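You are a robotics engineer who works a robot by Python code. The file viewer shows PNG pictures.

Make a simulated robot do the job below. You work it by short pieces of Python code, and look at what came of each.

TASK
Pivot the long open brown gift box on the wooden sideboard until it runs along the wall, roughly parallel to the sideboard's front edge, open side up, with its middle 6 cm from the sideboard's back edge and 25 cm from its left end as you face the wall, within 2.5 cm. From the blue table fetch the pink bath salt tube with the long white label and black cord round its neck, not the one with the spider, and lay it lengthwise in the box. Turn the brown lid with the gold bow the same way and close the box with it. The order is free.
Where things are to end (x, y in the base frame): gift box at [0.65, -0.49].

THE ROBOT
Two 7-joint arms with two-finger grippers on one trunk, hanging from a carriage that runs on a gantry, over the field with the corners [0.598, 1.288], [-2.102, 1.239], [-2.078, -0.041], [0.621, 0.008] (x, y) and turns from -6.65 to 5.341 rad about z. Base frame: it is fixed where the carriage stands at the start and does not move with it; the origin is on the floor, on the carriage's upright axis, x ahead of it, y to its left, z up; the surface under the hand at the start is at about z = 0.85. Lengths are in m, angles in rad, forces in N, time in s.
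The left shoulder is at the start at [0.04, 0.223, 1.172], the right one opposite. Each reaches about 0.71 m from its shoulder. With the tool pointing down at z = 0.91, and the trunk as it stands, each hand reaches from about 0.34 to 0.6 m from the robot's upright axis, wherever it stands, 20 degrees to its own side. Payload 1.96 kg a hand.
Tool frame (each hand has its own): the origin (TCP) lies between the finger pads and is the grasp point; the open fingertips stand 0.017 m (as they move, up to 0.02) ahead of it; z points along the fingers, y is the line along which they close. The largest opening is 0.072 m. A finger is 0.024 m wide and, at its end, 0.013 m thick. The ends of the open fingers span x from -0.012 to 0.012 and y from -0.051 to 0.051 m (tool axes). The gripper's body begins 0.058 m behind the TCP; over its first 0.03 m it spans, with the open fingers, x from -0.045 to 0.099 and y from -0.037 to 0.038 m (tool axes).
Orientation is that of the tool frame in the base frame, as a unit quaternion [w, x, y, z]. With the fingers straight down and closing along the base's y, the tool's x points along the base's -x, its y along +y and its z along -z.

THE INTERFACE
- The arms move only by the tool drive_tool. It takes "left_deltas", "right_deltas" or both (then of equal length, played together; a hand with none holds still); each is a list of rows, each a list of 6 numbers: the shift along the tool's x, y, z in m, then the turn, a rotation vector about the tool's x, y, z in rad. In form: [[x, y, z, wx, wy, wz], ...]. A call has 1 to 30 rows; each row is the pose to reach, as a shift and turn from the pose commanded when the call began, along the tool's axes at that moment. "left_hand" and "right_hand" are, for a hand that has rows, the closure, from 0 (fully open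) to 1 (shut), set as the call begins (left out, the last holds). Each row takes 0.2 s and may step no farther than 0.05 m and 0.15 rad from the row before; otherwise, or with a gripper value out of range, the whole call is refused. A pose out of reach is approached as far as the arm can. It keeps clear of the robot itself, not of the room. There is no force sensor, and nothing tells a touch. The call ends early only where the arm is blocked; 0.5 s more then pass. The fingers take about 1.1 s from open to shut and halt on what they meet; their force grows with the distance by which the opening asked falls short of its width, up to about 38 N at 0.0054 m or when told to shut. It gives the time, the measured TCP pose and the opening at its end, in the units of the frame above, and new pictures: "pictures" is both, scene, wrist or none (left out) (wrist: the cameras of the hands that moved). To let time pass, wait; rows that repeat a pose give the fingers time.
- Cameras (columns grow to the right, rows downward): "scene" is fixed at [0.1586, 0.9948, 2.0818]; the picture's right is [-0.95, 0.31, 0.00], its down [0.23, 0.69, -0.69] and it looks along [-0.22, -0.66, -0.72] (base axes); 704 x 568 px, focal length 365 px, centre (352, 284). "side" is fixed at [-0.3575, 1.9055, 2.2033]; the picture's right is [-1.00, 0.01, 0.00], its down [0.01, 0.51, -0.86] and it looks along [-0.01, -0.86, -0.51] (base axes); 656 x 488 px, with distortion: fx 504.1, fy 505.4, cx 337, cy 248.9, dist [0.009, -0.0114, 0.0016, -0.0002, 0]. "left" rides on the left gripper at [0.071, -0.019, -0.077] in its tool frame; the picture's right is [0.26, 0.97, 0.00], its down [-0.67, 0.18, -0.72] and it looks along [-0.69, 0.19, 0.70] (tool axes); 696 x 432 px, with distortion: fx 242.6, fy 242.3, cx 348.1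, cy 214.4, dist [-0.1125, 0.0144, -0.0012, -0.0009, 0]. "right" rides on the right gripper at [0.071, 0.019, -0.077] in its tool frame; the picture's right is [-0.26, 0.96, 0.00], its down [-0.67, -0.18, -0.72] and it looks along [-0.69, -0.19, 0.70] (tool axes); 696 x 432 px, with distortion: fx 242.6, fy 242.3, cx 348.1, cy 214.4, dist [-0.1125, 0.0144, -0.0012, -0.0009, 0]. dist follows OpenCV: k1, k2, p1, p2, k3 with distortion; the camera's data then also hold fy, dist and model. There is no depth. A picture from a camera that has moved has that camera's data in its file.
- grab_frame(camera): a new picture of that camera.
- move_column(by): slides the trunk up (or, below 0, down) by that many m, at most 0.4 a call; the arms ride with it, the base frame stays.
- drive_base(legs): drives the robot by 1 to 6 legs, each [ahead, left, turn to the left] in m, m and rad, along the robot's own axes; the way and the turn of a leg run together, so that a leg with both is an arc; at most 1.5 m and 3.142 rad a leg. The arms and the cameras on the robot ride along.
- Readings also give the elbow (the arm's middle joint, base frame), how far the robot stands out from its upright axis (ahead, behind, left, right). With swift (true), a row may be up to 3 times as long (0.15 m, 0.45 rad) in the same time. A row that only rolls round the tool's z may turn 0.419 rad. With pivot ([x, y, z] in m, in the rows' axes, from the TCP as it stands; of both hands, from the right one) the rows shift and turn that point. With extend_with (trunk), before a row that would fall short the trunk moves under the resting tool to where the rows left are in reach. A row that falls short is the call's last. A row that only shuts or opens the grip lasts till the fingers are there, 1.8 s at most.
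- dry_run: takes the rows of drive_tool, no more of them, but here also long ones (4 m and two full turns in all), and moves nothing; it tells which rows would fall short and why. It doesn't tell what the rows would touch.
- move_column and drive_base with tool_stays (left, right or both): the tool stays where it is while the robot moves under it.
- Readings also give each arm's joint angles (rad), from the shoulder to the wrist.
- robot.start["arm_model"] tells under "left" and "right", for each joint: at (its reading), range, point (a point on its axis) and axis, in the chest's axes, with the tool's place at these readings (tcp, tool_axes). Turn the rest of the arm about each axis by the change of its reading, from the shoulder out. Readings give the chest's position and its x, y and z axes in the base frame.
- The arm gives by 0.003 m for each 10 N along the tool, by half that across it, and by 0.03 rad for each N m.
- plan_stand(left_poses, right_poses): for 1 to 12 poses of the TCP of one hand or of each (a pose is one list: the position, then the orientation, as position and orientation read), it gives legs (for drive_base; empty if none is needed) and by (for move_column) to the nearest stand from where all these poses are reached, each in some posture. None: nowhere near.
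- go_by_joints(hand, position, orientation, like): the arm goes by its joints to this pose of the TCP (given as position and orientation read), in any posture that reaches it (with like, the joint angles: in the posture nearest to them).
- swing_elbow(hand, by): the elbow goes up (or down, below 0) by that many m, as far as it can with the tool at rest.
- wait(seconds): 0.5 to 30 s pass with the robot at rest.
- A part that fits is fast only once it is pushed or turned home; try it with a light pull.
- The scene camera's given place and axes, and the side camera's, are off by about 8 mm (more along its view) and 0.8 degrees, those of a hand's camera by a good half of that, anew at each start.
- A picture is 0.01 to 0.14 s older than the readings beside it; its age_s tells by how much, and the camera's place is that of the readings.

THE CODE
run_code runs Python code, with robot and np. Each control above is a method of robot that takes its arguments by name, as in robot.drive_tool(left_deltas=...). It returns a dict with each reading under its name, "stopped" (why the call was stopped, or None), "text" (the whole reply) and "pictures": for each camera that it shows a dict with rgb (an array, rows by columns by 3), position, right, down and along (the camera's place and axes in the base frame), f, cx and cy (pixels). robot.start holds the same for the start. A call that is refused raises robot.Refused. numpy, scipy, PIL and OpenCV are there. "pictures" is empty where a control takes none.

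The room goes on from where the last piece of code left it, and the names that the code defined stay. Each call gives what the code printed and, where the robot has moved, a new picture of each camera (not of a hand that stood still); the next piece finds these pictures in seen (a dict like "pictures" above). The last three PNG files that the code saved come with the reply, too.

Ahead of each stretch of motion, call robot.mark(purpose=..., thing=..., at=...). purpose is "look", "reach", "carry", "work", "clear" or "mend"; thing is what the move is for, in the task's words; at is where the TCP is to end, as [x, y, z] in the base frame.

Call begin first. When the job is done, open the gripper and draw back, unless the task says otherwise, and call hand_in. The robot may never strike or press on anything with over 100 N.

Request:
begin()

```text
The code runs in /workdir/runs/start0.
time: 0.0
left_position: [0.3083, -0.036, 1.1352]
left_orientation: [0.0, -0.001, 1.0, 0.0]
left_width: 0.0721
left_joint angles: [2.623, -0.119, 1.129, 1.602, 0.883, -1.021, 0.284]
left_elbow: [0.1792, 0.1697, 1.3884]
right_position: [0.3776, -0.3403, 1.1244]
right_orientation: [0.0, 0.0, 1.0, 0.0]
right_width: 0.072
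right_joint angles: [2.857, 0.178, -0.215, 1.773, 0.213, -1.04, -0.442]
right_elbow: [0.1379, -0.2747, 1.4104]
trunk travel left (down, up): [-0.575, 0.265]
robot x, y, heading: [0.0036, 0.0012, -0.004]
stands out: [0.425, 0.094, 0.279, 0.393]
chest position: [0.0004, 0.0001, 1.1714]
chest axes: [[1.0, 0.0, 0.0], [0.0, 1.0, 0.0], [0.0, 0.0, 1.0]]
at 0 s; pictures: scene, right, left, side
```

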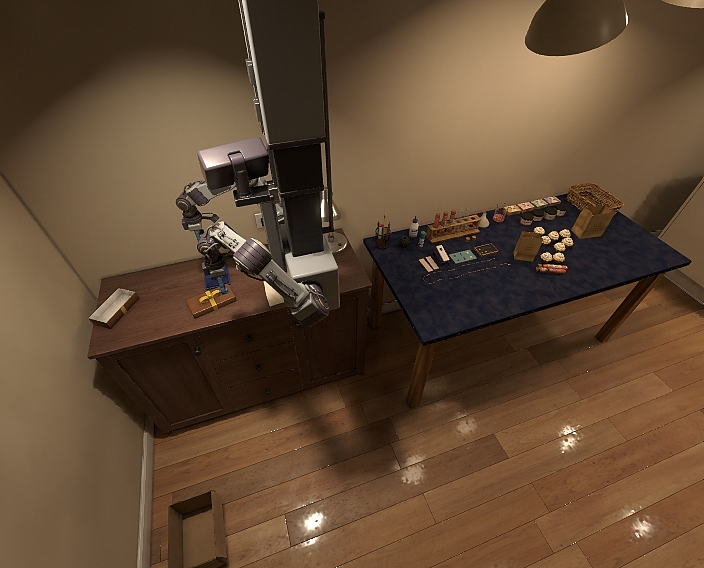

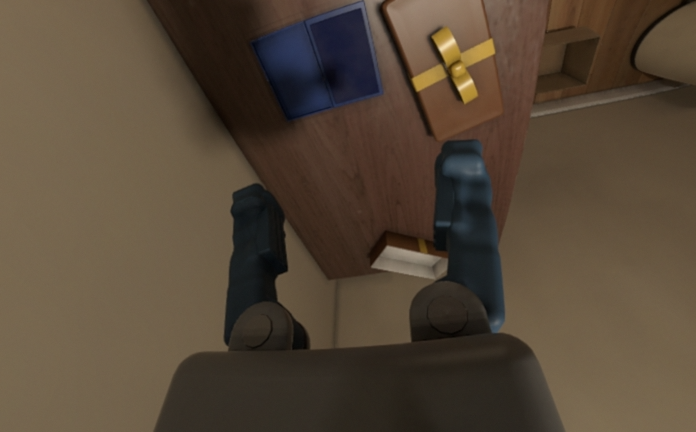

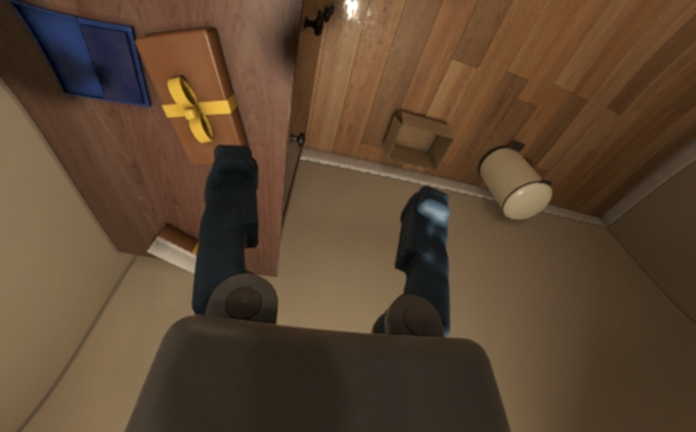

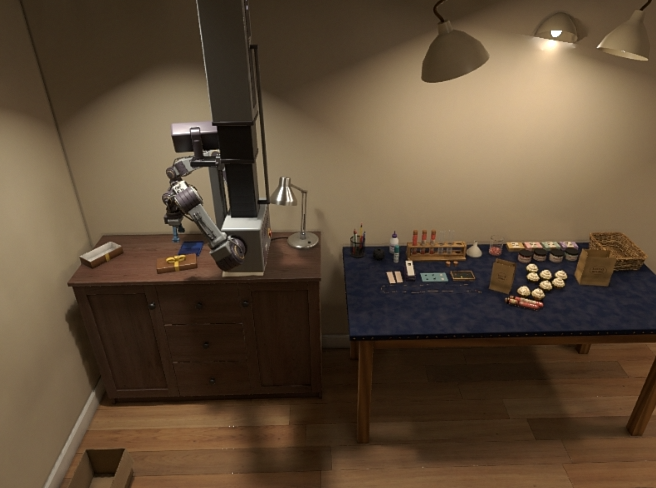

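```python
import numpy as np, cv2, json
from PIL import Image
print(robot.start.keys())
for k,v in robot.start.items():
    if k not in('pictures',): print(k, v)
P=robot.start['pictures']
for c,d in P.items():
    print(c,{k:(v if k!='rgb' else v.shape) for k,v in d.items()})
def crop(img,x0,y0,x1,y1,s,name):
    im=Image.fromarray(img[y0:y1,x0:x1]).resize(((x1-x0)*s,(y1-y0)*s),Image.BICUBIC); im.save(name)
crop(P['scene']['rgb'],70,180,380,380,4,'a.png')
crop(P['side']['rgb'],50,170,340,310,4,'b.png')
crop(P['side']['rgb'],470,230,650,330,7,'c.png')
```

```text
dict_keys(['stopped', 'text', 'time', 'left_position', 'left_orientation', 'left_width', 'left_joint angles', 'left_elbow', 'right_position', 'right_orientation', 'right_width', 'right_joint angles', 'right_elbow', 'trunk travel left (down, up)', 'robot x, y, heading', 'stands out', 'chest position', 'chest axes', 'pictures', 'arm_model'])
stopped None
text time: 0.0
left_position: [0.3083, -0.036, 1.1352]
left_orientation: [0.0, -0.001, 1.0, 0.0]
left_width: 0.0721
left_joint angles: [2.623, -0.119, 1.129, 1.602, 0.883, -1.021, 0.284]
left_elbow: [0.1792, 0.1697, 1.3884]
right_position: [0.3776, -0.3403, 1.1244]
right_orientation: [0.0, 0.0, 1.0, 0.0]
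right_width: 0.072
right_joint angles: [2.857, 0.178, -0.215, 1.773, 0.213, -1.04, -0.442]
right_elbow: [0.1379, -0.2747, 1.4104]
trunk travel left (down, up): [-0.575, 0.265]
robot x, y, heading: [0.0036, 0.0012, -0.004]
stands out: [0.425, 0.094, 0.279, 0.393]
chest position: [0.0004, 0.0001, 1.1714]
chest axes: [[1.0, 0.0, 0.0], [0.0, 1.0, 0.0], [0.0, 0.0, 1.0]]
time 0.0
left_position [0.3083, -0.036, 1.1352]
left_orientation [0.0, -0.001, 1.0, 0.0]
left_width 0.0721
left_joint angles [2.623, -0.119, 1.129, 1.602, 0.883, -1.021, 0.284]
left_elbow [0.1792, 0.1697, 1.3884]
right_position [0.3776, -0.3403, 1.1244]
right_orientation [0.0, 0.0, 1.0, 0.0]
right_width 0.072
right_joint angles [2.857, 0.178, -0.215, 1.773, 0.213, -1.04, -0.442]
right_elbow [0.1379, -0.2747, 1.4104]
trunk travel left (down, up) [-0.575, 0.265]
robot x, y, heading [0.0036, 0.0012, -0.004]
stands out [0.425, 0.094, 0.279, 0.393]
chest position [0.0004, 0.0001, 1.1714]
chest axes [[1.0, 0.0, 0.0], [0.0, 1.0, 0.0], [0.0, 0.0, 1.0]]
arm_model {'left': {'at': [2.62323, -0.11868, 1.12905, 1.60274, 0.88244, -1.02032, 0.28501], 'range': [[-1.15192, 2.96706], [-0.40143, 2.56563], [-2.56563, 2.56563], [0.03491, 2.51327], [-1.46608, 1.46608], [-2.00713, 2.00713], [-3.00197, 3.00197]], 'point': [[0.04, 0.1579, 0.0], [0.04, 0.2227, 0.0], [0.0785, 0.2134, 0.0675], [0.177, 0.1669, 0.2163], [0.2527, -0.0194, 0.1722], [0.3094, -0.0361, 0.1359], [0.3094, -0.0361, 0.0809]], 'axis': [[0.0, -1.0, 0.0], [-0.8686, 0.0, 0.4955], [-0.492, 0.1184, -0.8625], [0.8103, 0.4245, -0.404], [0.5019, -0.1471, 0.8523], [-0.2812, -0.9596, 0.0], [0.0, 0.0, 1.0]], 'slides': [False, False, False, False, False, False, False], 'tcp': [0.3094, -0.0361, -0.0371], 'tool_axes': [[-1.0, 0.0001, 0.0], [0.0001, 1.0, 0.0], [0.0, 0.0, -1.0]]},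 'right': {'at': [2.85693, 0.17872, -0.21468, 1.77343, 0.21258, -1.04039, -0.44104], 'range': [[-1.15192, 2.96706], [-0.40143, 2.56563], [-2.56563, 2.56563], [0.03491, 2.51327], [-1.46608, 1.46608], [-2.00713, 2.00713], [-3.00197, 3.00197]], 'point': [[0.04, -0.1579, 0.0], [0.04, -0.2227, 0.0], [0.0616, -0.2366, 0.0739], [0.1377, -0.2748, 0.2375], [0.3244, -0.3154, 0.1606], [0.3785, -0.341, 0.1255], [0.3785, -0.341, 0.0705]], 'axis': [[0.0, -1.0, 0.0], [0.9598, 0.0, -0.2808], [0.2763, -0.1777, 0.9445], [0.2532, 0.9615, 0.1069], [-0.4573, 0.2163, -0.8626], [-0.4274, -0.9041, -0.0001], [0.0, 0.0001, -1.0]], 'slides': [False, False, False, False, False, False, False], 'tcp': [0.3785, -0.341, -0.0475], 'tool_axes': [[-1.0, 0.0006, 0.0], [0.0006, 1.0, 0.0001], [0.0, 0.0001, -1.0]]}}
scene {'position': array([0.1586, 0.9948, 2.0818]), 'right': array([-0.9502,  0.3117,  0.    ]), 'down': array([ 0.2254,  0.687 , -0.6908]), 'along': array([-0.2153, -0.6564, -0.723 ]), 'f': 364.8, 'cx': 352.0, 'cy': 284.0, 'age_s': 0.037, 'rgb': (568, 704, 3)}
right {'position': array([ 0.3087, -0.3214,  1.2028]), 'right': array([ 2.627e-01,  9.648e-01, -1.000e-04]), 'down': array([ 0.6746, -0.1836,  0.715 ]), 'along': array([ 0.6898, -0.1879, -0.6991]), 'f': 242.6, 'cx': 348.1, 'cy': 214.4, 'fy': 242.3, 'dist': array([-0.1125,  0.0144, -0.0012, -0.0009,  0.    ]), 'model': 'radial', 'age_s': 0.051, 'rgb': (432, 696, 3)}
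left {'position': array([ 0.2387, -0.0553,  1.2121]), 'right': array([-2.623e-01,  9.650e-01,  4.000e-04]), 'down': array([0.6748, 0.1831, 0.7149]), 'along': array([ 0.6897,  0.1879, -0.6993]), 'f': 242.6, 'cx': 348.1, 'cy': 214.4, 'fy': 242.3, 'dist': array([-0.1125,  0.0144, -0.0012, -0.0009,  0.    ]), 'model': 'radial', 'age_s': 0.03, 'rgb': (432, 696, 3)}
side {'position': array([-0.3575,  1.9055,  2.2033]), 'right': array([-0.9999,  0.0112,  0.    ]), 'down': array([ 0.0057,  0.5103, -0.86  ]), 'along': array([-0.0096, -0.8599, -0.5103]), 'f': 504.1, 'cx': 337.0, 'cy': 248.9, 'fy': 505.4, 'dist': array([ 0.009 , -0.0114,  0.0016, -0.0002,  0.    ]), 'model': 'radial', 'age_s': 0.022, 'rgb': (488, 656, 3)}
at 0 s; pictures: a.png, b.png, c.png
```

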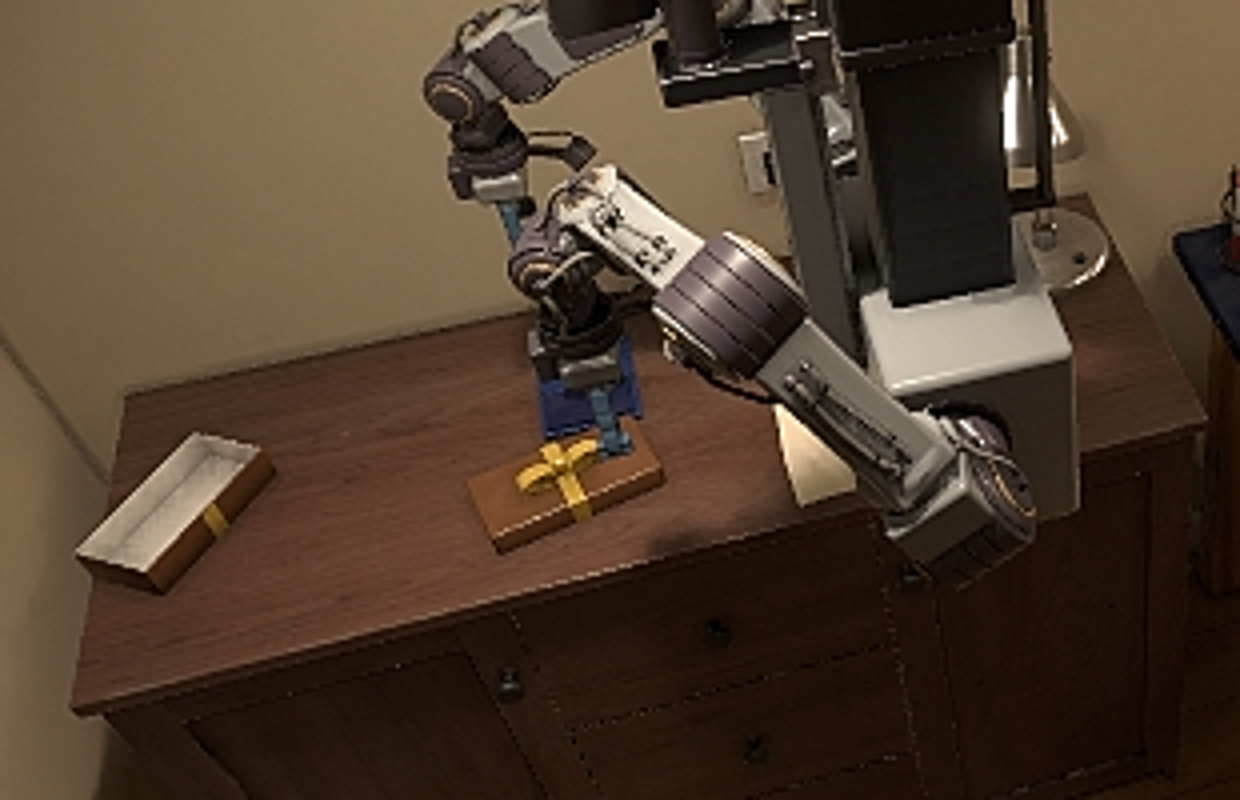

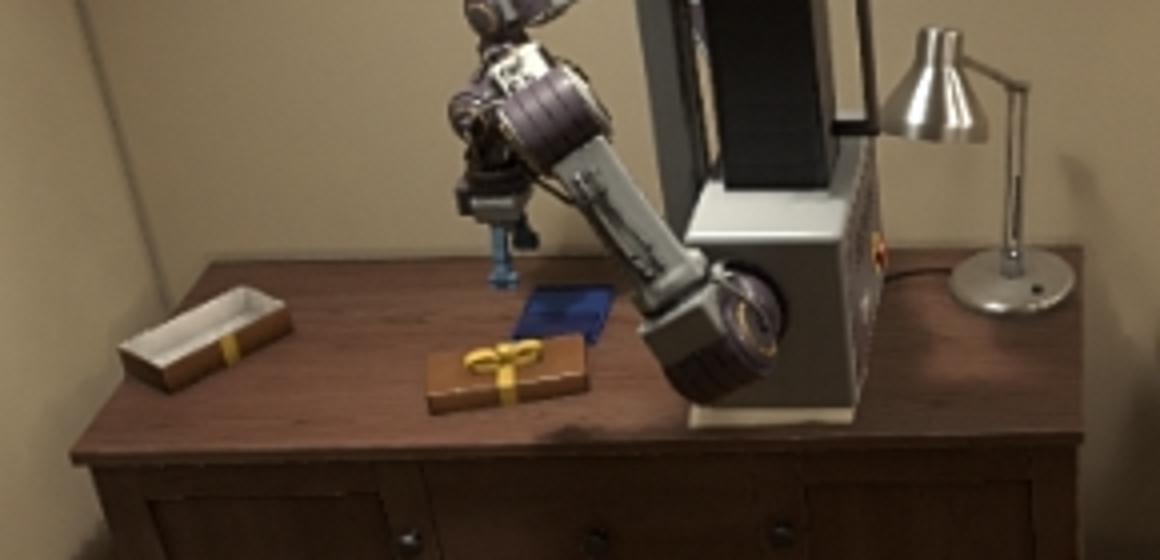

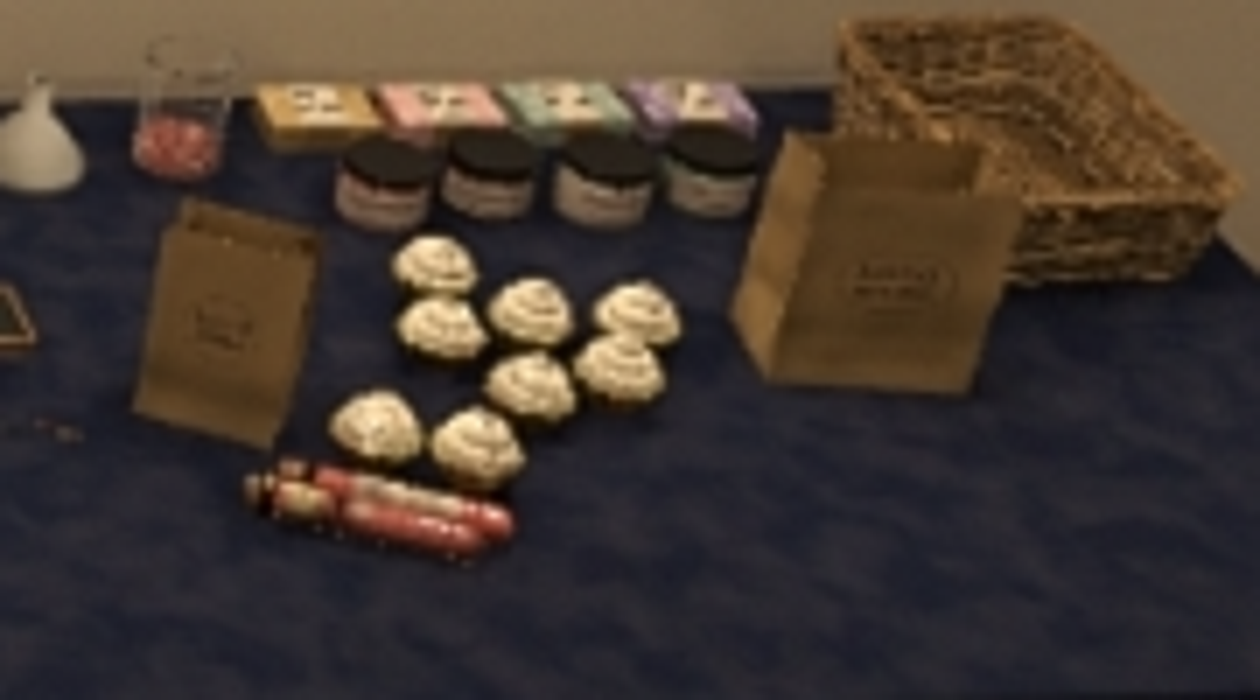

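```python
def ray(cam,u,v):
    fx=cam['f']; fy=cam.get('fy',fx)
    K=np.array([[fx,0,cam['cx']],[0,fy,cam['cy']],[0,0,1]],float)
    dist=np.array(cam.get('dist',np.zeros(5)),float)
    p=cv2.undistortPointsIter(np.array([[[u,v]]],float),K,dist,None,None,(cv2.TERM_CRITERIA_COUNT|cv2.TERM_CRITERIA_EPS,100,1e-9))[0,0]
    d=p[0]*np.array(cam['right'])+p[1]*np.array(cam['down'])+np.array(cam['along'])
    return np.array(cam['position'],float),d/np.linalg.norm(d)
def onz(cam,u,v,z):
    o,d=ray(cam,u,v); return o+d*(z-o[2])/d[2]
def proj(cam,X):
    X=np.atleast_2d(X)-cam['position']
    R=np.array([cam['right'],cam['down'],cam['along']])
    c=X@R.T; x=c[:,0]/c[:,2]; y=c[:,1]/c[:,2]
    k1,k2,p1,p2,k3=cam.get('dist',np.zeros(5)); r2=x*x+y*y
    f=1+k1*r2+k2*r2*r2+k3*r2**3
    xd=x*f+2*p1*x*y+p2*(r2+2*x*x); yd=y*f+p1*(r2+2*y*y)+2*p2*x*y
    return np.stack([cam['f']*xd+cam['cx'],cam.get('fy',cam['f'])*yd+cam['cy']],1)
def tri(obs):
    A=np.zeros((3,3));b=np.zeros(3);rs=[]
    for cam,u,v in obs:
        o,d=ray(cam,u,v);M=np.eye(3)-np.outer(d,d);A+=M;b+=M@o;rs.append((o,M))
    X=np.linalg.solve(A,b)
    return X,[round(float(np.linalg.norm(M@(X-o))),4) for o,M in rs]
from PIL import ImageDraw
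def zoom(img,x0,y0,x1,y1,s,name,pts=None,gain=1.0,step=10,lines=None):
    a=img[y0:y1,x0:x1].astype(float)
    if gain!=1.0: a=255*(np.clip(a/255,0,1))**(1/gain)
    im=Image.fromarray(a.astype(np.uint8)).resize(((x1-x0)*s,(y1-y0)*s),Image.BICUBIC)
    d=ImageDraw.Draw(im)
    for x in range((x0//step+1)*step,x1,step):
        X=(x-x0+.5)*s; d.line([(X,0),(X,8)],fill=(0,255,0)); d.text((X+2,8),str(x),fill=(0,255,0))
    for y in range((y0//step+1)*step,y1,step):
        Y=(y-y0+.5)*s; d.line([(0,Y),(8,Y)],fill=(0,255,0)); d.text((10,Y-5),str(y),fill=(0,255,0))
    if pts is not None:
        for u,v in pts:
            X=(u-x0+.5)*s;Y=(v-y0+.5)*s; d.line([(X-5,Y),(X+5,Y)],fill=(0,255,255)); d.line([(X,Y-5),(X,Y+5)],fill=(0,255,255))
    if lines is not None:
        for L in lines:
            d.line([((u-x0+.5)*s,(v-y0+.5)*s) for u,v in L],fill=(0,255,255))
    im.save(name)
P0=P
zoom(P['scene']['rgb'],80,260,250,370,8,'a.png',gain=1.4)
zoom(P['side']['rgb'],60,225,220,295,8,'b.png',gain=1.4)
zoom(P['right']['rgb'],230,0,560,300,4,'c.png',gain=1.4,step=20)
```

```text
at 0 s; pictures: a.png, b.png, c.png
```

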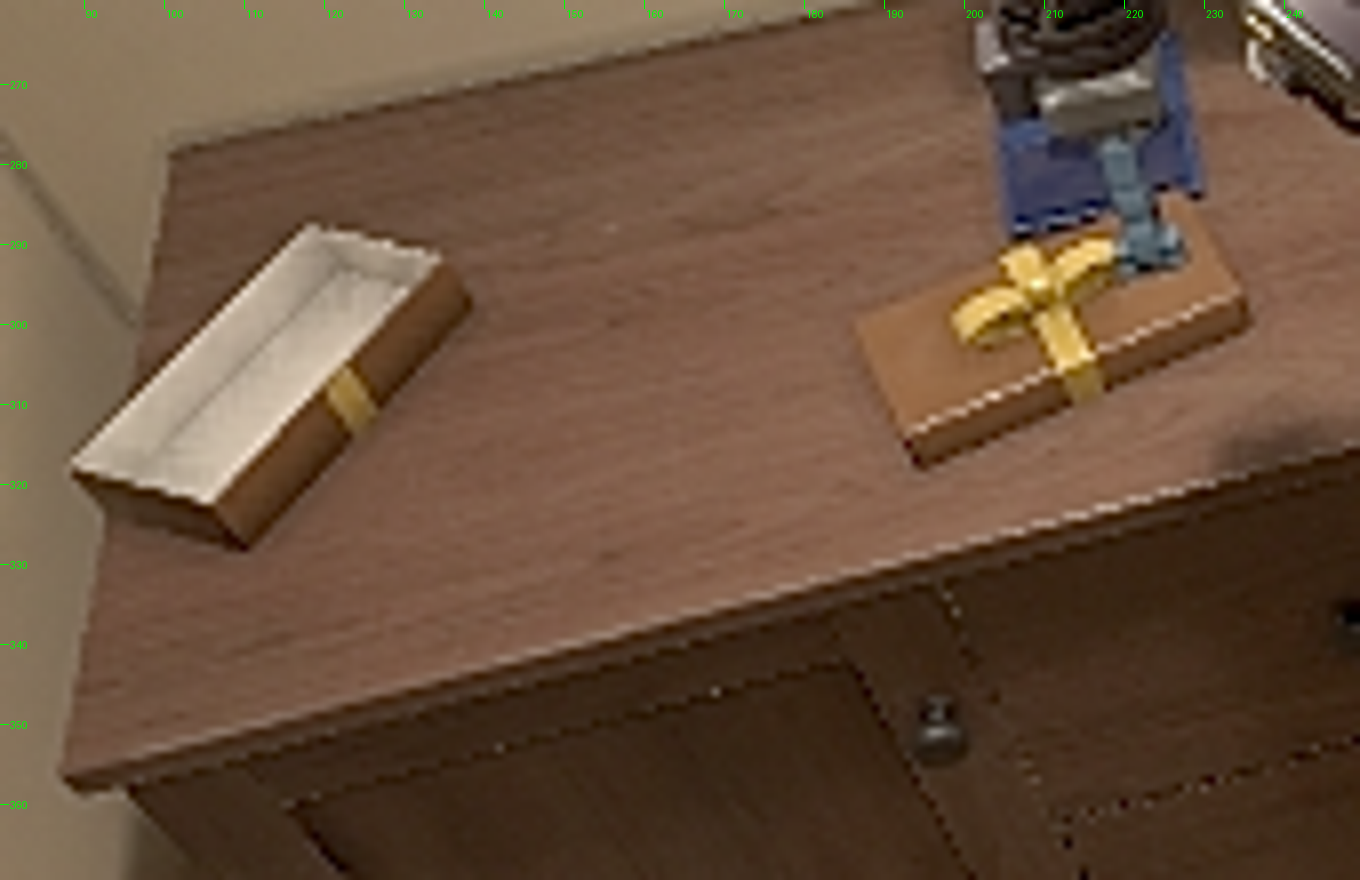

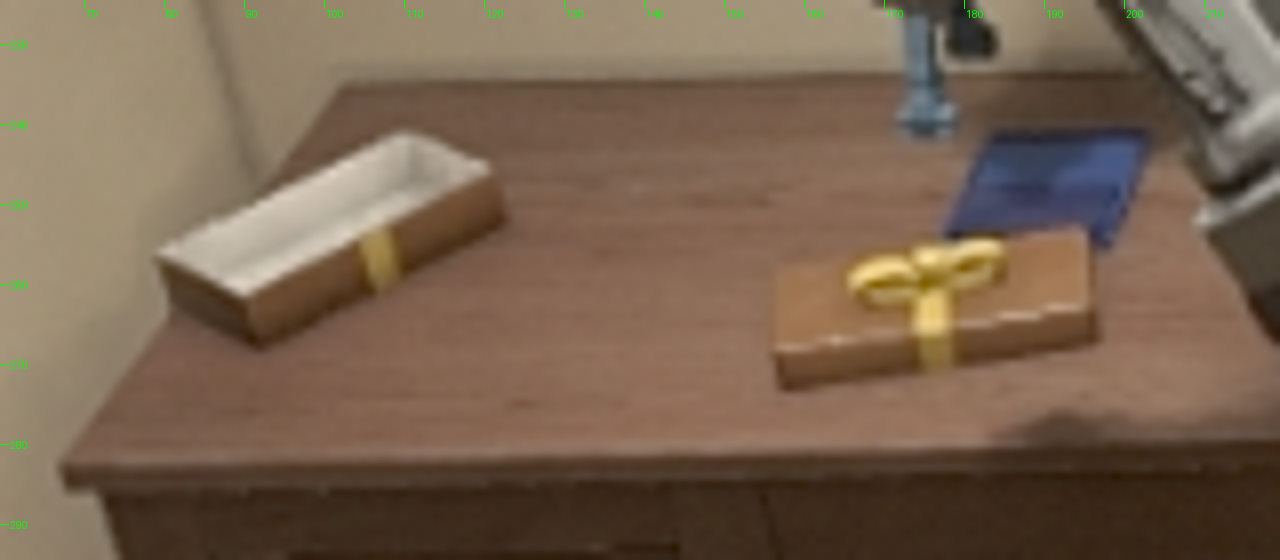

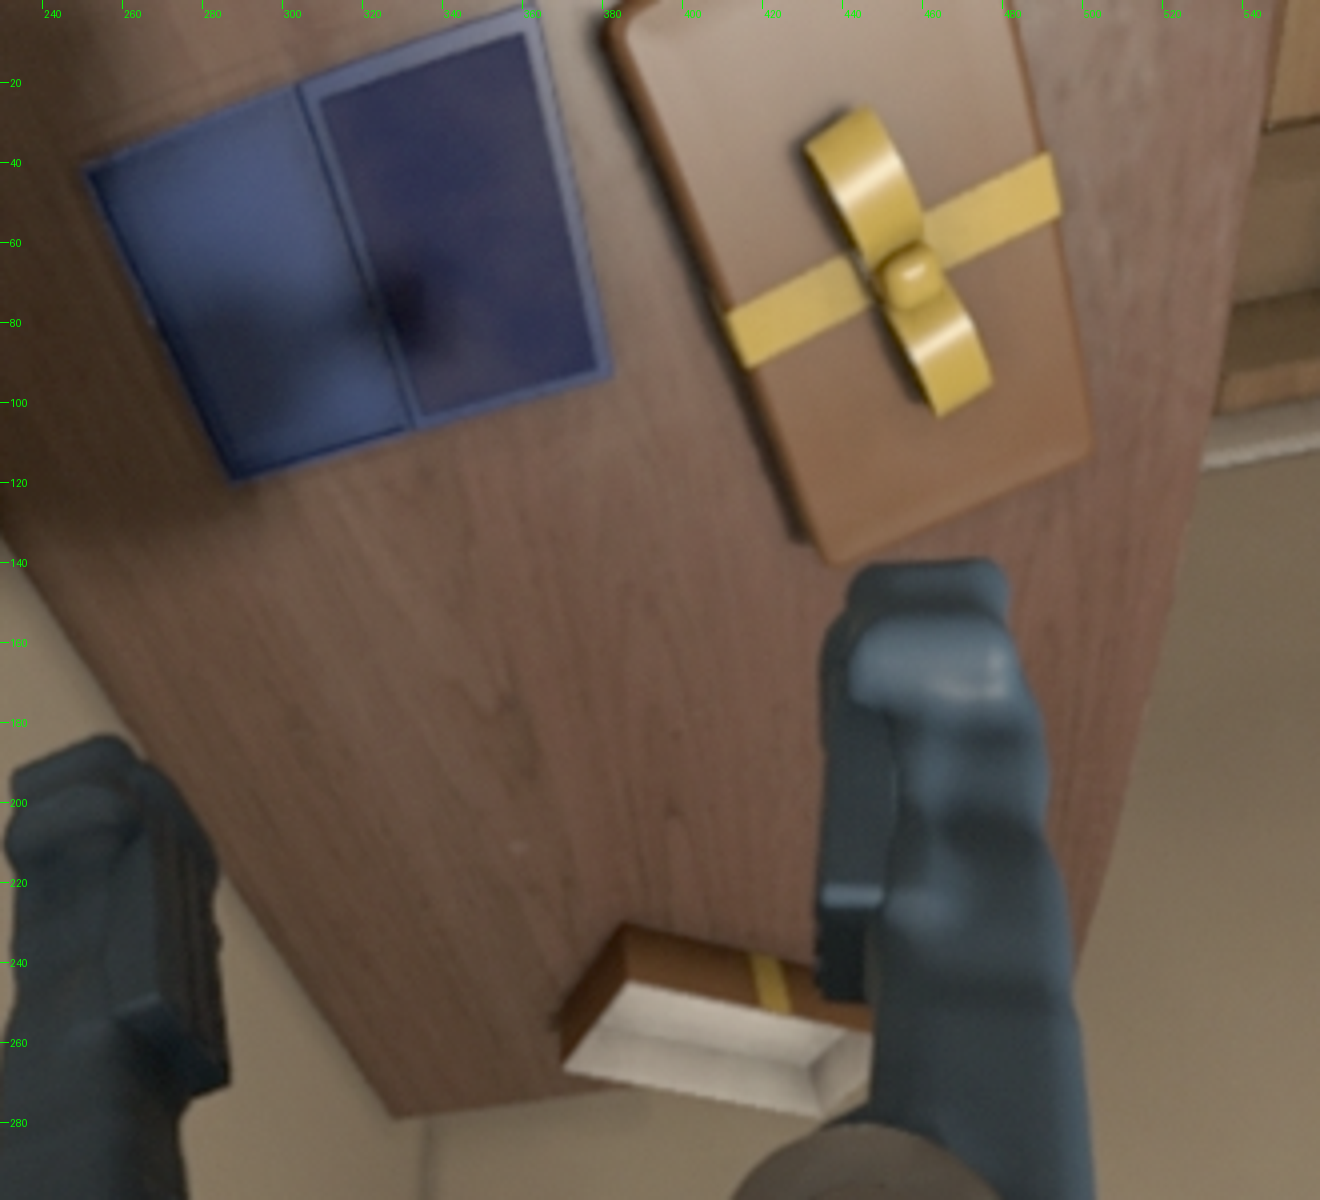

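```python
S,D,Rr,L=P['scene'],P['side'],P['right'],P['left']
def px(X,Y,x0,y0,s): return (X/s+x0-.5,Y/s+y0-.5)
sc=lambda X,Y:(S,*px(X,Y,80,260,8))
sd=lambda X,Y:(D,*px(X,Y,60,225,8))
rr=lambda X,Y:(Rr,*px(X,Y,230,0,4))
pts={
'sb back left':[sc(170,153),sd(342,85),rr(392,1118)],
'sb front left':[sc(63,768),sd(62,462)],
'box top A (back, right)':[sc(443,256),sd(492,168),rr(628,981)],
'box top B (back, left)':[sc(312,224),sd(402,131),rr(562,1070)],
'box top C (front, left)':[sc(71,464),sd(158,258),rr(822,1117)],
'box top D':[sc(210,505),sd(245,297)],
'box bot A':[sc(474,303),sd(508,214),rr(623,922)],
'box bot D':[sc(245,550),sd(258,347)],
'lid top back left':[sc(855,318),sd(778,268),rr(836,565)],
'lid top front left':[sc(905,436),sd(775,351),rr(1094,452)],
'lid top front right':[sc(1240,291),sd(1090,305)],
'lid top back right':[sc(1183,196),sd(1087,228),rr(622,32)],
'lid bot fl':[sc(922,470),sd(782,390)],
'bow':[sc(1040,285),sd(928,257),rr(912,277)],
}
for k,o in pts.items():
    X,e=tri(o); print(k,X.round(4),e, [onz(*a,0.85)[:2].round(3) for a in o])
zoom(P['left']['rgb'],0,0,330,300,4,'c.png',gain=1.4,step=20)
zoom(P['scene']['rgb'],500,215,620,295,10,'a.png',gain=1.4)
zoom(P['side']['rgb'],480,255,580,320,12,'b.png',gain=1.4)
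```

```text
sb back left [ 0.9176 -0.5497  0.8394] [0.0062, 0.0052, 0.0012] [array([ 0.912, -0.528]), array([ 0.908, -0.54 ]), array([ 0.9  , -0.544])]
sb front left [ 0.8963 -0.0767  0.8536] [0.0039, 0.0039] [array([ 0.902, -0.078]), array([ 0.896, -0.083])]
box top A (back, right) [ 0.7319 -0.3507  0.8884] [0.0043, 0.0043, 0.0011] [array([ 0.752, -0.388]), array([ 0.765, -0.425]), array([ 0.782, -0.355])]
box top B (back, left) [ 0.8068 -0.4013  0.8882] [0.0044, 0.0032, 0.0014] [array([ 0.826, -0.439]), array([ 0.843, -0.475]), array([ 0.868, -0.413])]
box top C (front, left) [ 0.9034 -0.2487  0.8903] [0.0028, 0.0034, 0.0032] [array([ 0.929, -0.287]), array([ 0.938, -0.313]), array([ 0.987, -0.24 ])]
box top D [ 0.8254 -0.1903  0.8956] [0.0042, 0.0042] [array([ 0.855, -0.234]), array([ 0.863, -0.265])]
box bot A [ 0.7288 -0.3489  0.8522] [0.0061, 0.0066, 0.003] [array([ 0.732, -0.344]), array([ 0.733, -0.365]), array([ 0.727, -0.349])]
box bot D [ 0.823  -0.185   0.8629] [0.0039, 0.0039] [array([ 0.834, -0.196]), array([ 0.831, -0.207])]
lid top back left [ 0.5154 -0.2374  0.881 ] [0.0046, 0.0041, 0.0037] [array([ 0.528, -0.265]), array([ 0.537, -0.296]), array([ 0.531, -0.23 ])]
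lid top front left [ 0.4911 -0.1441  0.8799] [0.0055, 0.0045, 0.0031] [array([ 0.504, -0.168]), array([ 0.511, -0.198]), array([ 0.504, -0.129])]
lid top front right [ 0.3129 -0.187   0.8859] [0.0042, 0.0042] [array([ 0.321, -0.219]), array([ 0.329, -0.249])]
lid top back right [ 0.3366 -0.2853  0.8775] [0.0081, 0.006, 0.0036] [array([ 0.345, -0.305]), array([ 0.352, -0.342]), array([ 0.335, -0.284])]
lid bot fl [ 0.4889 -0.1329  0.8617] [0.0043, 0.0043] [array([ 0.495, -0.141]), array([ 0.493, -0.154])]
bow [ 0.4136 -0.216   0.8993] [0.0068, 0.0058, 0.0045] [array([ 0.428, -0.259]), array([ 0.445, -0.308]), array([ 0.425, -0.201])]
at 0 s; pictures: c.png, a.png, b.png
```

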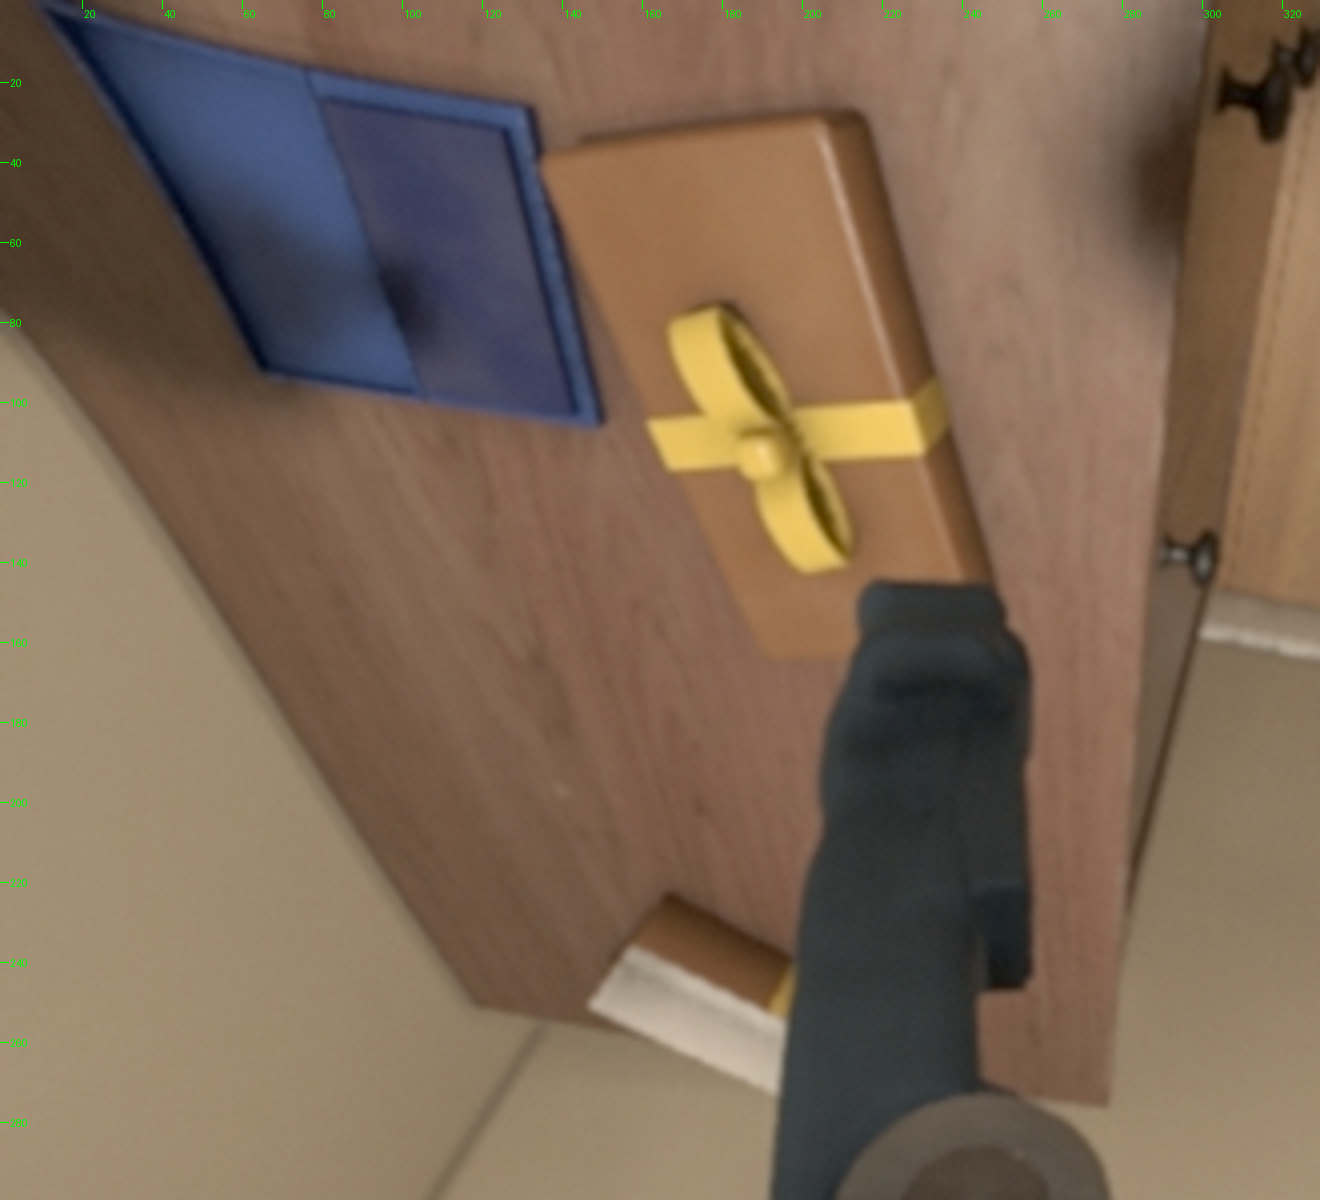

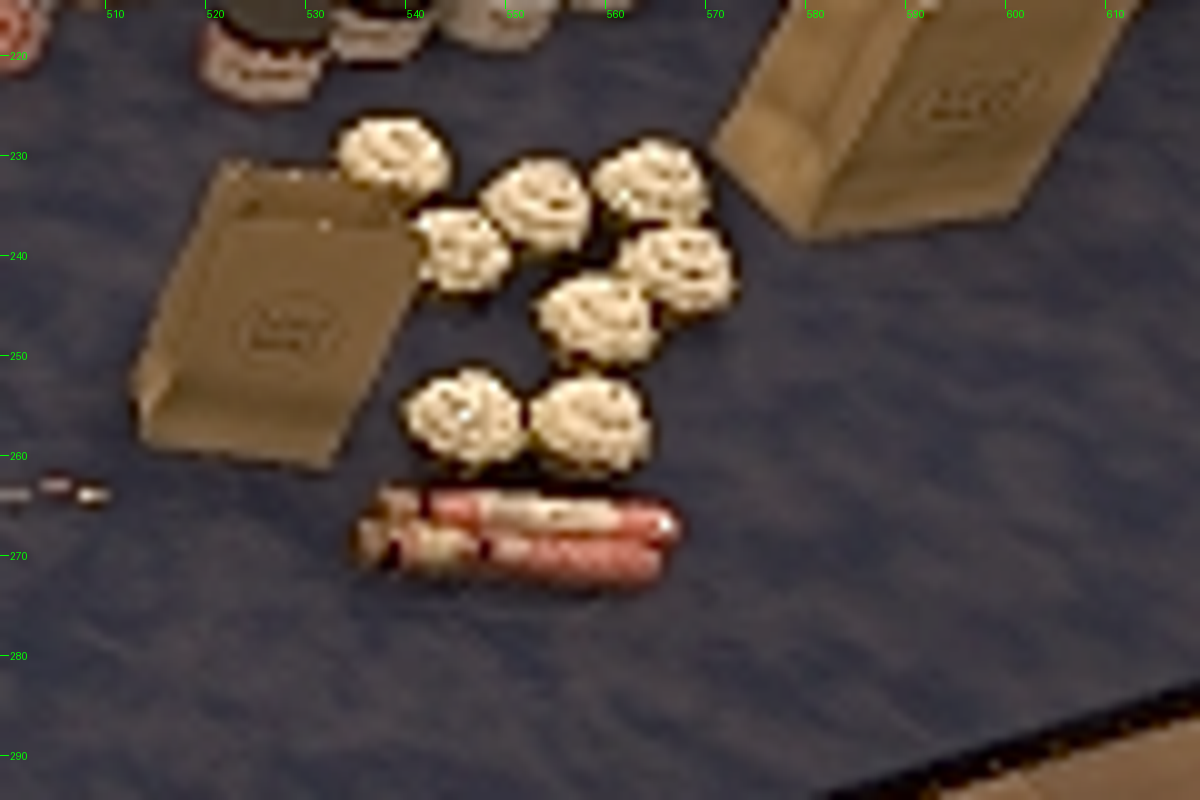

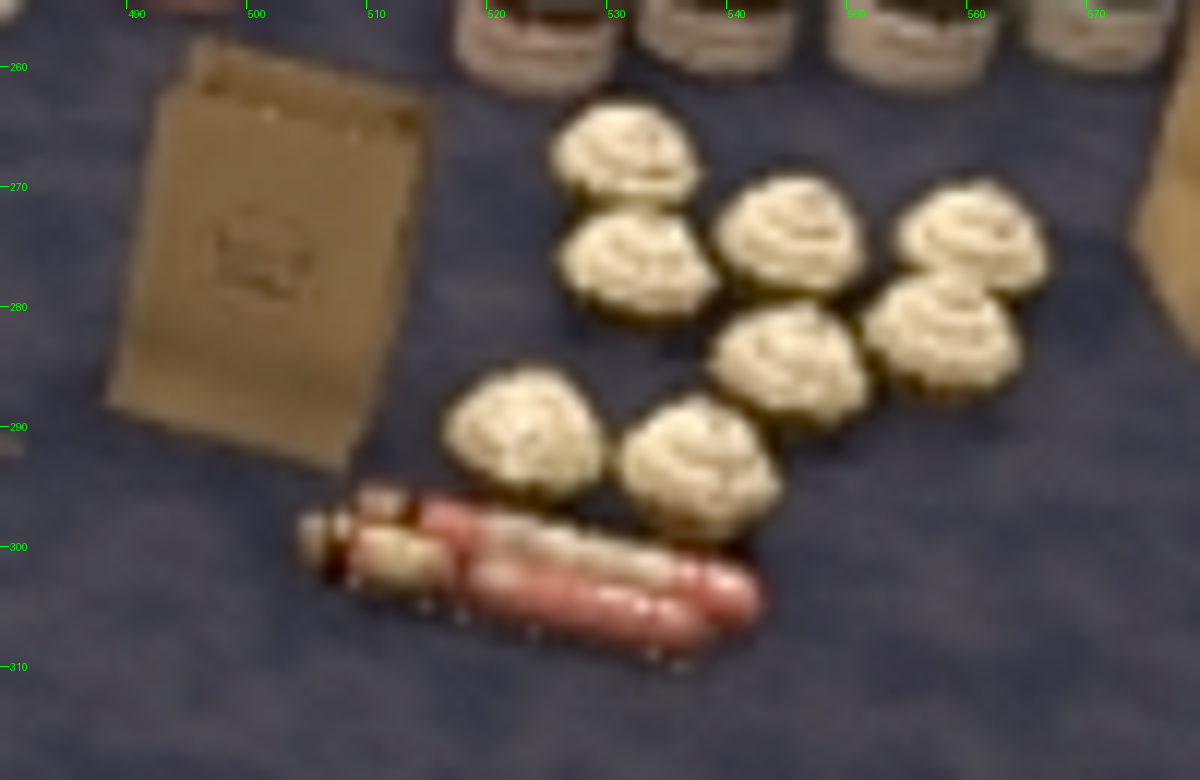

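```python
sc=lambda X,Y:(S,*px(X,Y,500,215,10))
sd=lambda X,Y:(D,*px(X,Y,480,255,12))
pts={
'tube cork':[sc(385,497),sd(365,498)],
'tube end':[sc(680,522),sd(760,595)],
'spider cork':[sc(358,540),sd(303,533)],
'spider end':[sc(662,565),sd(712,628)],
'bag fr':[sc(330,466),sd(343,468)],
'bag fl':[sc(143,442),sd(107,403)],
'bag top l':[sc(225,162),sd(195,42)],
'cup1':[sc(465,410),sd(528,425)],
'cup2':[sc(592,415),sd(700,455)],
'table fl':[(S,422,341),(D,349,336)],
'table bl':[(S,363,239),(D,343,246)],
'lamp base':[(S,335,240),(D,303,240)],
'lamp head':[(S,329,198),(D,285,178)],
'sb fr':[(S,371,285),(D,321,278)],
'sb br':[(S,341,229),(D,320,231)],
}
for k,o in pts.items():
    X,e=tri(o); print(k,X.round(4),e)
zoom(P['scene']['rgb'],330,150,704,420,3,'a.png',gain=1.4,step=20)
zoom(P['side']['rgb'],150,0,656,350,2,'b.png',gain=1.4,step=20)
help(robot.plan_stand)
```

```text
tube cork [-1.1925 -0.0199  0.7903] [0.0073, 0.0073]
tube end [-1.3261  0.0423  0.789 ] [0.0072, 0.0072]
spider cork [-1.1621e+00  1.0000e-04  7.8760e-01] [0.008, 0.008]
spider end [-1.2998  0.0626  0.7869] [0.0089, 0.0089]
bag fr [-1.2    -0.064   0.7722] [0.0081, 0.0081]
bag fl [-1.1183 -0.1122  0.7707] [0.0079, 0.0079]
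bag top l [-1.1454 -0.1588  0.9159] [0.0065, 0.0065]
cup1 [-1.2675 -0.0568  0.7985] [0.0074, 0.0074]
cup2 [-1.3262 -0.031   0.8014] [0.0081, 0.0081]
table fl [-0.4259  0.2078  0.751 ] [0.0043, 0.0043]
table bl [-0.4116 -0.5271  0.7674] [0.0115, 0.0115]
lamp base [-0.2066 -0.4008  0.8936] [0.0037, 0.0037]
lamp head [-0.1403 -0.1741  1.3184] [0.0179, 0.0179]
sb fr [-0.2985 -0.1017  0.8445] [0.0071, 0.0071]
sb br [-0.2852 -0.5367  0.86  ] [0.0098, 0.0098]
Help on function call in module __main__:

call(**given)
at 0 s; pictures: a.png, b.png
```

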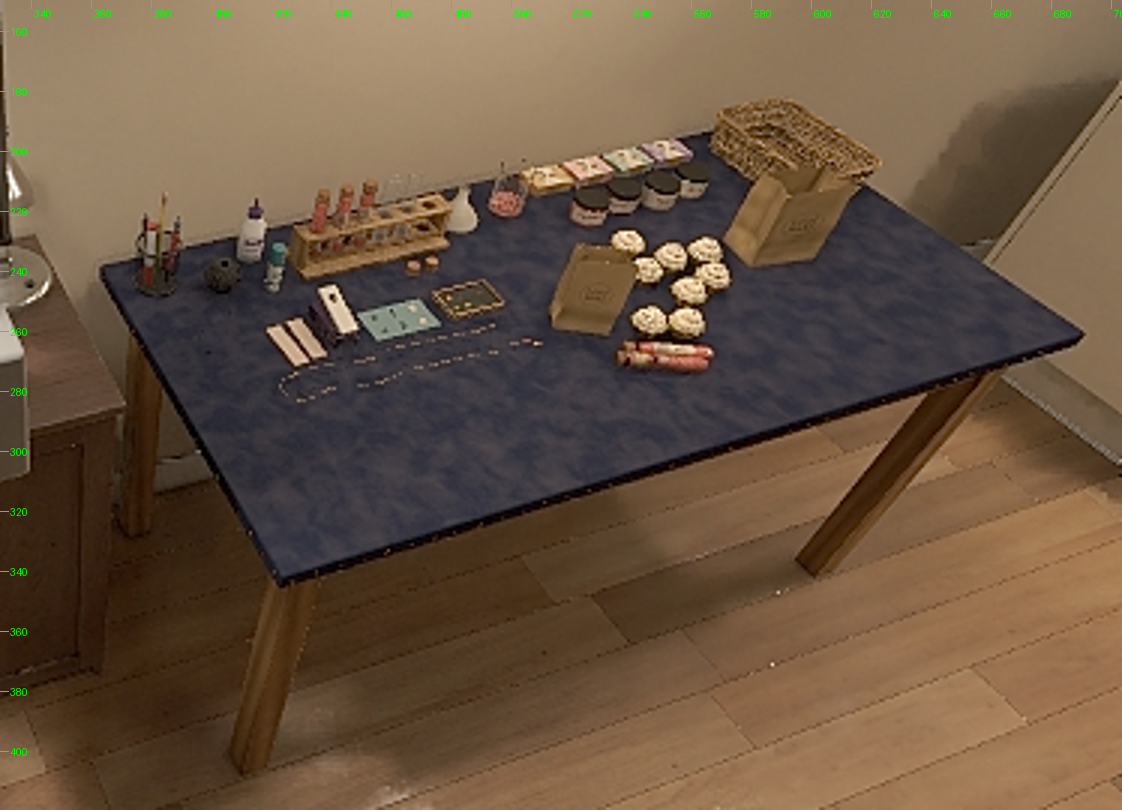

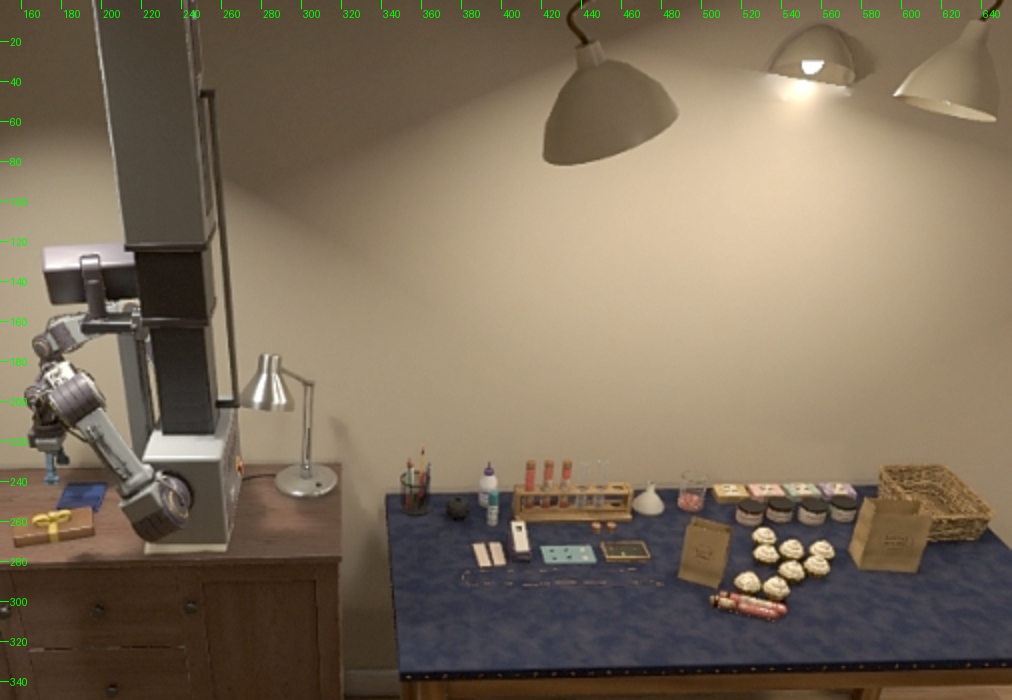

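```python
print(tri([(S,574,25),(D,454,55)]))
print(tri([(S,527,42),(D,422,76)]))
print(tri([(S,626,20),(D,487,56)]))
print(tri([(S,690,0),(D,624,42)]))
for u,v in [(152,440),(150,500),(148,560)]: print('side wall foot',onz(S,u,v,0))
for u,v in [(100,405),(75,455)]: print('side wall foot',onz(D,u,v,0))
print('back wall foot',onz(D,338,346,0))
o,d=ray(D,285,178)
for y in(-0.2,-0.3,-0.4): print('lamp top',o+d*(y-o[1])/d[1])
o,d=ray(S,329,215)
for y in(-0.2,-0.3,-0.4): print('lamp rim scene',o+d*(y-o[1])/d[1])
o,d=ray(D,285,203)
for y in(-0.2,-0.3,-0.4): print('lamp rim side',o+d*(y-o[1])/d[1])
from scipy.spatial.transform import Rotation as Rot
def q2R(q): return Rot.from_quat([q[1],q[2],q[3],q[0]]).as_matrix()
def R2q(R):
    q=Rot.from_matrix(R).as_quat(); return [float(q[3]),float(q[0]),float(q[1]),float(q[2])]
def Rz(a): return Rot.from_euler('z',a).as_matrix()
R0=np.diag([-1.,1,-1])
def Rdown(yaw): return Rz(yaw)@R0   # yaw = direction in which the camera looks
for yaw in(-25,155):
    print(yaw,robot.plan_stand(right_poses=[[-1.26,0.01,0.78]+R2q(Rdown(np.radians(yaw))),[-1.26,0.01,0.95]+R2q(Rdown(np.radians(yaw)))]))
```

```text
(array([-0.78669499,  0.04770819,  1.86843901]), [0.017, 0.017])
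(array([-6.90208028e-01, -7.24388918e-04,  1.80642420e+00]), [0.0015, 0.0015])
(array([-0.8833203 ,  0.11656743,  1.88144208]), [0.0124, 0.0124])
(array([-1.50052357, -0.18476772,  1.86661146]), [0.0265, 0.0265])
side wall foot [ 0.98042044 -0.09577605  0.        ]
side wall foot [0.97569291 0.21833474 0.        ]
side wall foot [0.9718278  0.47514385 0.        ]
side wall foot [ 0.95311007 -0.10871396  0.        ]
side wall foot [0.95181276 0.21666342 0.        ]
back wall foot [-0.39174177 -0.58045019  0.        ]
lamp top [-0.14811278 -0.2         1.32379635]
lamp top [-0.138168   -0.3         1.28202463]
lamp top [-0.12822323 -0.4         1.24025291]
lamp rim scene [-0.13495037 -0.2         1.20372161]
lamp rim scene [-0.15951937 -0.3         1.13022995]
lamp rim scene [-0.18408837 -0.4         1.05673828]
lamp rim side [-0.14163927 -0.2         1.20054547]
lamp rim side [-0.13138703 -0.3         1.15291999]
lamp rim side [-0.1211348  -0.4         1.10529451]
-25 {'stopped': None, 'text': 'legs: [[-0.9, 0.3, 0.0]]\nby: -0.1', 'legs': [[-0.9, 0.3, 0.0]], 'by': -0.1, 'pictures': {}}
155 {'stopped': None, 'text': 'legs: [[-0.9, 0.3, 0.0]]\nby: -0.1', 'legs': [[-0.9, 0.3, 0.0]], 'by': -0.1, 'pictures': {}}
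at 0 s; pictures: scene, side
```

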